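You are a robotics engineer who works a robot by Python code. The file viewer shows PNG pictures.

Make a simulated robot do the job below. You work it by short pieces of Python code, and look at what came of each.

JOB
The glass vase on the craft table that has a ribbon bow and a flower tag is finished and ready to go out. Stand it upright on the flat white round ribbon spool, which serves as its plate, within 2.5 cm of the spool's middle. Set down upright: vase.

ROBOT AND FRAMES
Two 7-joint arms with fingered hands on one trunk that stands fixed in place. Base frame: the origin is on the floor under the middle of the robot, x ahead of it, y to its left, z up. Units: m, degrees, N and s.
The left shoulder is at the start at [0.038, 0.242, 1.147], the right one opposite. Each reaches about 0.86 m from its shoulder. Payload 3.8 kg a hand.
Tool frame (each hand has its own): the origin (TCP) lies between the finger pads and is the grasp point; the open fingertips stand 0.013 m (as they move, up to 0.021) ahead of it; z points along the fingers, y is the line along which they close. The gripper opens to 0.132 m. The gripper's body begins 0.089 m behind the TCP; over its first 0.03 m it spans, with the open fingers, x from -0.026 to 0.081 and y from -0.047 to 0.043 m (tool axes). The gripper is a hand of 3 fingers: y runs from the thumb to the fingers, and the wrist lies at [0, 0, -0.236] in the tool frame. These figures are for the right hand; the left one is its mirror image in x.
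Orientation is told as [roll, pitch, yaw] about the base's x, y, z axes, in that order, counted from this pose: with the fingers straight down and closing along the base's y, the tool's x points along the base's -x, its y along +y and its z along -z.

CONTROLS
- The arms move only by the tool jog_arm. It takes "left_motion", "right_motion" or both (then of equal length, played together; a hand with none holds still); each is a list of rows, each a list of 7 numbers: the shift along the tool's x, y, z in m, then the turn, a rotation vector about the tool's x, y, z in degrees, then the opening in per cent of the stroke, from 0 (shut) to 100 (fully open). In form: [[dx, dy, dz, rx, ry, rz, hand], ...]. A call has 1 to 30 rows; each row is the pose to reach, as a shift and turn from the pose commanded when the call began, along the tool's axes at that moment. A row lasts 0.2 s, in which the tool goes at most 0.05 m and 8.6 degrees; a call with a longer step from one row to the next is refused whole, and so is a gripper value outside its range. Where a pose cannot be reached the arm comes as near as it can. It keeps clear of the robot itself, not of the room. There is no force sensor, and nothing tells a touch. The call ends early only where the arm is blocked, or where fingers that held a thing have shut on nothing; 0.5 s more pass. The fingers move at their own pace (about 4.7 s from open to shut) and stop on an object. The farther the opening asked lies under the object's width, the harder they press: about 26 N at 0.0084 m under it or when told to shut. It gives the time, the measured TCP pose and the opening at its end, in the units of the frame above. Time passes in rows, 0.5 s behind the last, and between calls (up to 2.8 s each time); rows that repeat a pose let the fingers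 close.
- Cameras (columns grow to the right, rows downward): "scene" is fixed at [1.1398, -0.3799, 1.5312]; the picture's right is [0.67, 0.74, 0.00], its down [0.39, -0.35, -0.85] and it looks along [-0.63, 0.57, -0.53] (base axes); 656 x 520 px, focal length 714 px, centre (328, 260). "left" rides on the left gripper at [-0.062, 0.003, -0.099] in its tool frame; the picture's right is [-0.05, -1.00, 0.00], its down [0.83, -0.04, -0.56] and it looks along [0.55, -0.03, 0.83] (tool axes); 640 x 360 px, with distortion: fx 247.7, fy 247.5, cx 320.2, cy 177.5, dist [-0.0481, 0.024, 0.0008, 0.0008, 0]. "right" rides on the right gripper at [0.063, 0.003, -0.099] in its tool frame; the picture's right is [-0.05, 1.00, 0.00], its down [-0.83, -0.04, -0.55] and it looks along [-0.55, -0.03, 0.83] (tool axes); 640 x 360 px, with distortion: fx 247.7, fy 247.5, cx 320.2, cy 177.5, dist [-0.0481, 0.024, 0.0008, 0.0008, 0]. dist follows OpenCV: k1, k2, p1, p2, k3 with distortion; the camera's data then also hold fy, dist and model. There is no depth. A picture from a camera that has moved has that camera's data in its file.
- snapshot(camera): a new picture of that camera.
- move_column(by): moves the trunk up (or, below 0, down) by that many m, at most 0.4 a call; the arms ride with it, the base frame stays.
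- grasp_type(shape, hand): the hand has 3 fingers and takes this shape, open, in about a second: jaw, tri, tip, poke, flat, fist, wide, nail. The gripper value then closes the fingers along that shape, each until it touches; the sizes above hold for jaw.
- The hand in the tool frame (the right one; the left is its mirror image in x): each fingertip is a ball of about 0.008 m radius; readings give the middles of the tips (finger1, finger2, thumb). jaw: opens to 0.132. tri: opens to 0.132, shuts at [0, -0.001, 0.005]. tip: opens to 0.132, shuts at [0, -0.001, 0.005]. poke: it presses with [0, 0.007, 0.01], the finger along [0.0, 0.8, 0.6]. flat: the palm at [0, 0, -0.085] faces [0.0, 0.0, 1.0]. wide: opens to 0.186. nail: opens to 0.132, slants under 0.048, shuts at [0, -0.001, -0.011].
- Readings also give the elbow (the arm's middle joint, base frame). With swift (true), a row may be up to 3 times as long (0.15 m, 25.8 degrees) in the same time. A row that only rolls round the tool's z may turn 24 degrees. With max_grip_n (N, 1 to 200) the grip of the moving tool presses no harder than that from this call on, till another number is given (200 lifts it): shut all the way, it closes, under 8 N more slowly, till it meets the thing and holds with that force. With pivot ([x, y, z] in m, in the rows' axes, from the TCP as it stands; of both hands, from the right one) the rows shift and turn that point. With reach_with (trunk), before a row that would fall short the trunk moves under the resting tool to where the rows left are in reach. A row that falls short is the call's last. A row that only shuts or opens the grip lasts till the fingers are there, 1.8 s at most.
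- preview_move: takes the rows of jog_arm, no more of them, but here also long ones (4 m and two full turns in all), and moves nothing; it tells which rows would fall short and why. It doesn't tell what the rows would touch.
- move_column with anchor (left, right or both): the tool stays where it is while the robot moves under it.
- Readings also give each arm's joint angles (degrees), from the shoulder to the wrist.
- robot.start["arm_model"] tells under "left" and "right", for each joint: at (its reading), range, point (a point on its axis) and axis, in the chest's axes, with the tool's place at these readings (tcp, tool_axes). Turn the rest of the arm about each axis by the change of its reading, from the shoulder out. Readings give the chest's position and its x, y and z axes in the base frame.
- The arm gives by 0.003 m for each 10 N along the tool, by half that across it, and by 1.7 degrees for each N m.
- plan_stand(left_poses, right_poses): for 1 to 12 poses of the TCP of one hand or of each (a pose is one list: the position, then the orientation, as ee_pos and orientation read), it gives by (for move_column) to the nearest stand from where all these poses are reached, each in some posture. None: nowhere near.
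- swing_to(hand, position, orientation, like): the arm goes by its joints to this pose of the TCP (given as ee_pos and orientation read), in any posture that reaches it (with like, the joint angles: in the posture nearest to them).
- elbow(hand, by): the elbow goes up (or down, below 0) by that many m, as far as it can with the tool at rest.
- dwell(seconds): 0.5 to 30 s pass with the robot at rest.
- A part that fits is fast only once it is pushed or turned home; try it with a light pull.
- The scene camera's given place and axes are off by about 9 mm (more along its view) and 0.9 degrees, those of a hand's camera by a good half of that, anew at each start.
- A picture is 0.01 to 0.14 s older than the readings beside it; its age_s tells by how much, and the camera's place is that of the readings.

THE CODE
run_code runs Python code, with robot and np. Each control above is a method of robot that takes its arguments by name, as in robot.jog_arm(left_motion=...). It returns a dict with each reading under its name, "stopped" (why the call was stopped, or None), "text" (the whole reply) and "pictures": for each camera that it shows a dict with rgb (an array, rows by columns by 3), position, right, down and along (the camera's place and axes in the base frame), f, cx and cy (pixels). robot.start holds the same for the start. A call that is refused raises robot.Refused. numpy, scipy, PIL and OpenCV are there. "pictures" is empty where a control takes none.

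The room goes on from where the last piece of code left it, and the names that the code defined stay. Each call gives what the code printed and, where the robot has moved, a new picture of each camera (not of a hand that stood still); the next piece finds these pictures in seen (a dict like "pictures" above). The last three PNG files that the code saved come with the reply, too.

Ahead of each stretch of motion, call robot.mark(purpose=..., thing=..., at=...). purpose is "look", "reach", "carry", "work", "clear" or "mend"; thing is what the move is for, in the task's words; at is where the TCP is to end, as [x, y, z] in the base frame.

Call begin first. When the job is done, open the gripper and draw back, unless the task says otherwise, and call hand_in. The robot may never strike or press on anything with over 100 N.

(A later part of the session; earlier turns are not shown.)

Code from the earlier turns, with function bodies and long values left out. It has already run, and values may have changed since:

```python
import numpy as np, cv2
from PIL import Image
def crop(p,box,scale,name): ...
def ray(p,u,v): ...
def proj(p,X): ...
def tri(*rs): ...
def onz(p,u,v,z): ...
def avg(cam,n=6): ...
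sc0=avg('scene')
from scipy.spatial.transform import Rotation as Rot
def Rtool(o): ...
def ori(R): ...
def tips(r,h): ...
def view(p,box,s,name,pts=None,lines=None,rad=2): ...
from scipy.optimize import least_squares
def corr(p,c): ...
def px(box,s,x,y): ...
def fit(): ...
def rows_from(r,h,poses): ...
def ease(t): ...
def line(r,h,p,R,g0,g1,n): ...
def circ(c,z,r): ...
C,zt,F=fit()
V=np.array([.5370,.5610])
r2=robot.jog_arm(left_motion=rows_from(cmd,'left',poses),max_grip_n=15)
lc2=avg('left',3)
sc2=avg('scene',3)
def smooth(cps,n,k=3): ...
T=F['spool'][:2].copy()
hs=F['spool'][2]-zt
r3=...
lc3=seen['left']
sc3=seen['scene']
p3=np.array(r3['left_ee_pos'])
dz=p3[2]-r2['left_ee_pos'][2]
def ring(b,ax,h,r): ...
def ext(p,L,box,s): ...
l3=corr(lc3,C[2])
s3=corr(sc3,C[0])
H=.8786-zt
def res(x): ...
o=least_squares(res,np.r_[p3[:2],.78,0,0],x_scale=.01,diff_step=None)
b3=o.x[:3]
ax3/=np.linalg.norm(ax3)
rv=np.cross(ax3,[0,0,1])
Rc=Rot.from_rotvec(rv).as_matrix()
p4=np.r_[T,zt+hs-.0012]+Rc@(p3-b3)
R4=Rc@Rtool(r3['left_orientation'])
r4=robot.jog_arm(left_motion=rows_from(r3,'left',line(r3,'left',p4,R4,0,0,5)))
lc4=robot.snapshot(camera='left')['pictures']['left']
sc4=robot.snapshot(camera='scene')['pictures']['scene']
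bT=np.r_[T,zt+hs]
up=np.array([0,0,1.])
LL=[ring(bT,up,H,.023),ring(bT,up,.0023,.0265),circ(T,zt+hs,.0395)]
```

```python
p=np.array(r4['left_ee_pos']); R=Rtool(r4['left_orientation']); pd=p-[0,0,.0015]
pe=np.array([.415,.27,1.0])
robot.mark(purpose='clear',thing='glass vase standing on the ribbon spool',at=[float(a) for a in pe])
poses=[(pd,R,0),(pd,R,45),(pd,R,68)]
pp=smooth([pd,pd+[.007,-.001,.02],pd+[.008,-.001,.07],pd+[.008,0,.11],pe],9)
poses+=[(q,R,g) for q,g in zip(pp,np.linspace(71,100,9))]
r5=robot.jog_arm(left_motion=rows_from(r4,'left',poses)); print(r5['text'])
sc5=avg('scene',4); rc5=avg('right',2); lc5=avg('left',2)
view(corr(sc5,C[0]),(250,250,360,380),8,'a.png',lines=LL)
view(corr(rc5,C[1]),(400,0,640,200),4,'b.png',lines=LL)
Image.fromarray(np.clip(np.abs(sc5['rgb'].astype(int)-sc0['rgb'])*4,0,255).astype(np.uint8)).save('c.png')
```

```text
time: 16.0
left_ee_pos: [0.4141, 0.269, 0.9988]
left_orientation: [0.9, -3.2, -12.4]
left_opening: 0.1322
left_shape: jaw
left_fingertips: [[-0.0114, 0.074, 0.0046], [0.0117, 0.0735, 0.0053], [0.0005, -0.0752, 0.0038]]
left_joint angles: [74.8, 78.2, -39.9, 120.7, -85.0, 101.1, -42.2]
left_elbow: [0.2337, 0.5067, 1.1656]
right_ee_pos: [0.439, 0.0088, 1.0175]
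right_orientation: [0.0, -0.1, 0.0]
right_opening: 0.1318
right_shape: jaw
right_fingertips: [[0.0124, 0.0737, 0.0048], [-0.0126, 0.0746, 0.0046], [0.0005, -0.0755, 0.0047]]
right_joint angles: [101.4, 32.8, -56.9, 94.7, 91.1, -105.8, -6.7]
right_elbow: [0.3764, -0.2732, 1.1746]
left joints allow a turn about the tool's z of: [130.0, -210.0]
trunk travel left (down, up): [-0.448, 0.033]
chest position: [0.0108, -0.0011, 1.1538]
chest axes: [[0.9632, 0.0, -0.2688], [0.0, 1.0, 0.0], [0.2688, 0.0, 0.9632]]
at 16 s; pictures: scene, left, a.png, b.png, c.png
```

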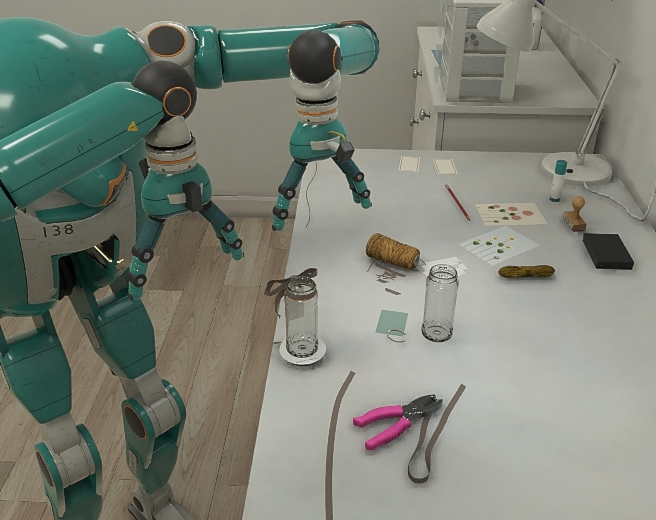

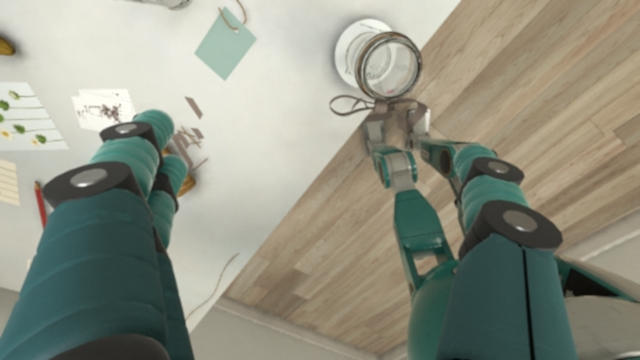

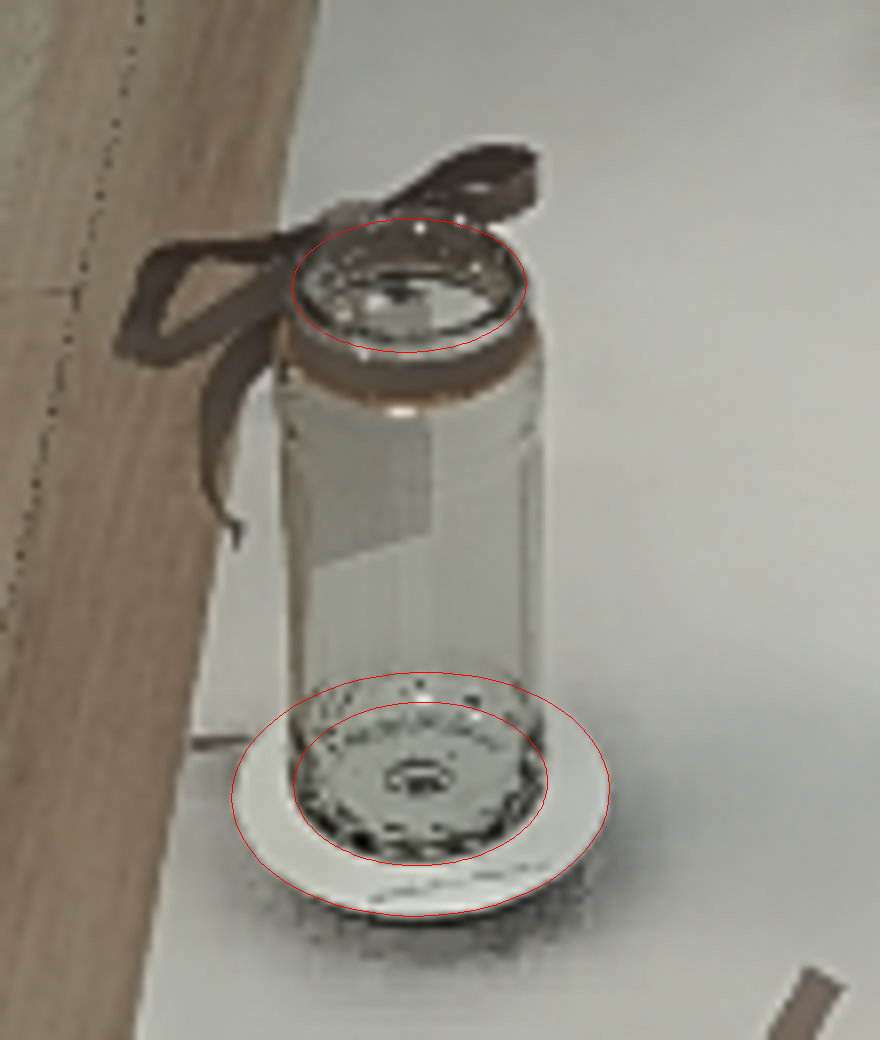

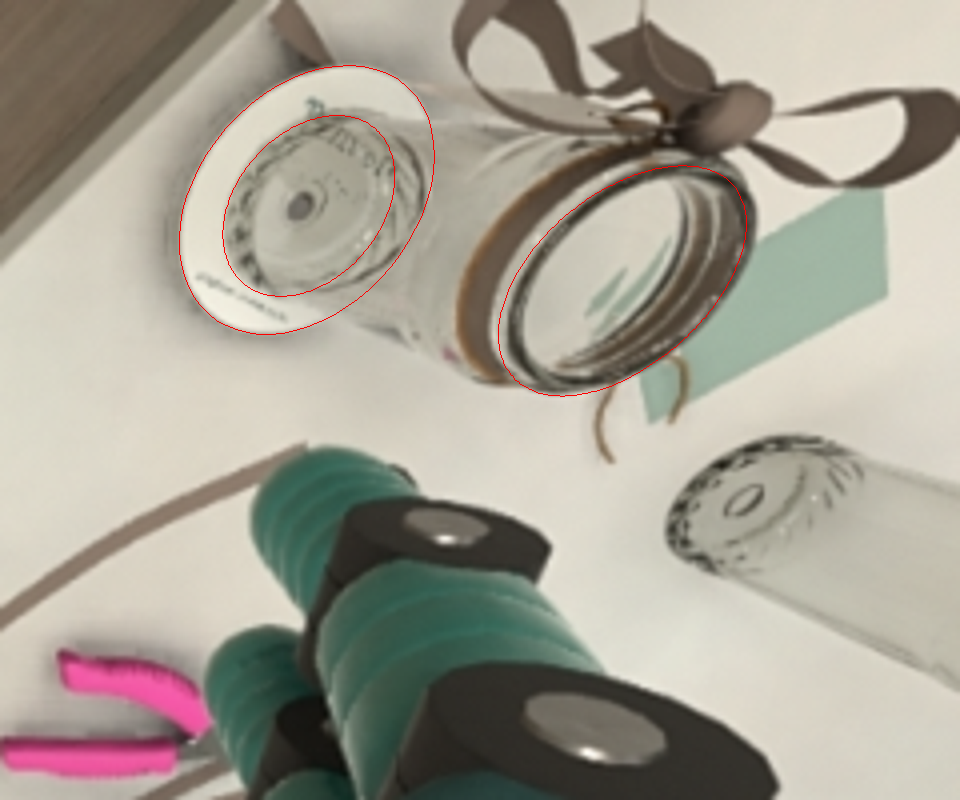

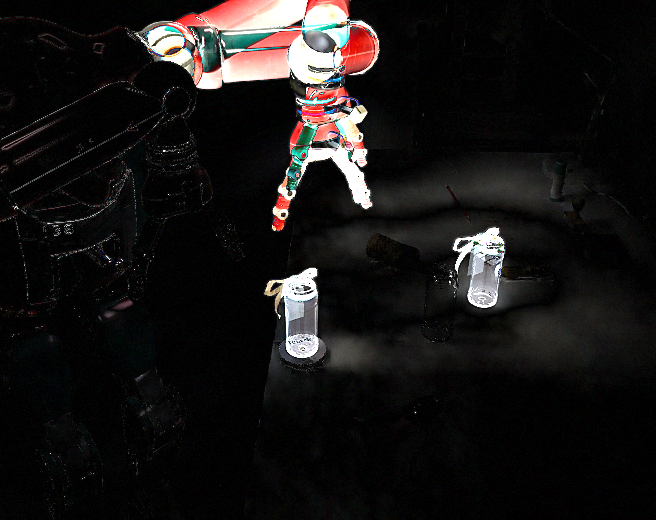

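Request:
hand_in()

```text
Handed in.
```

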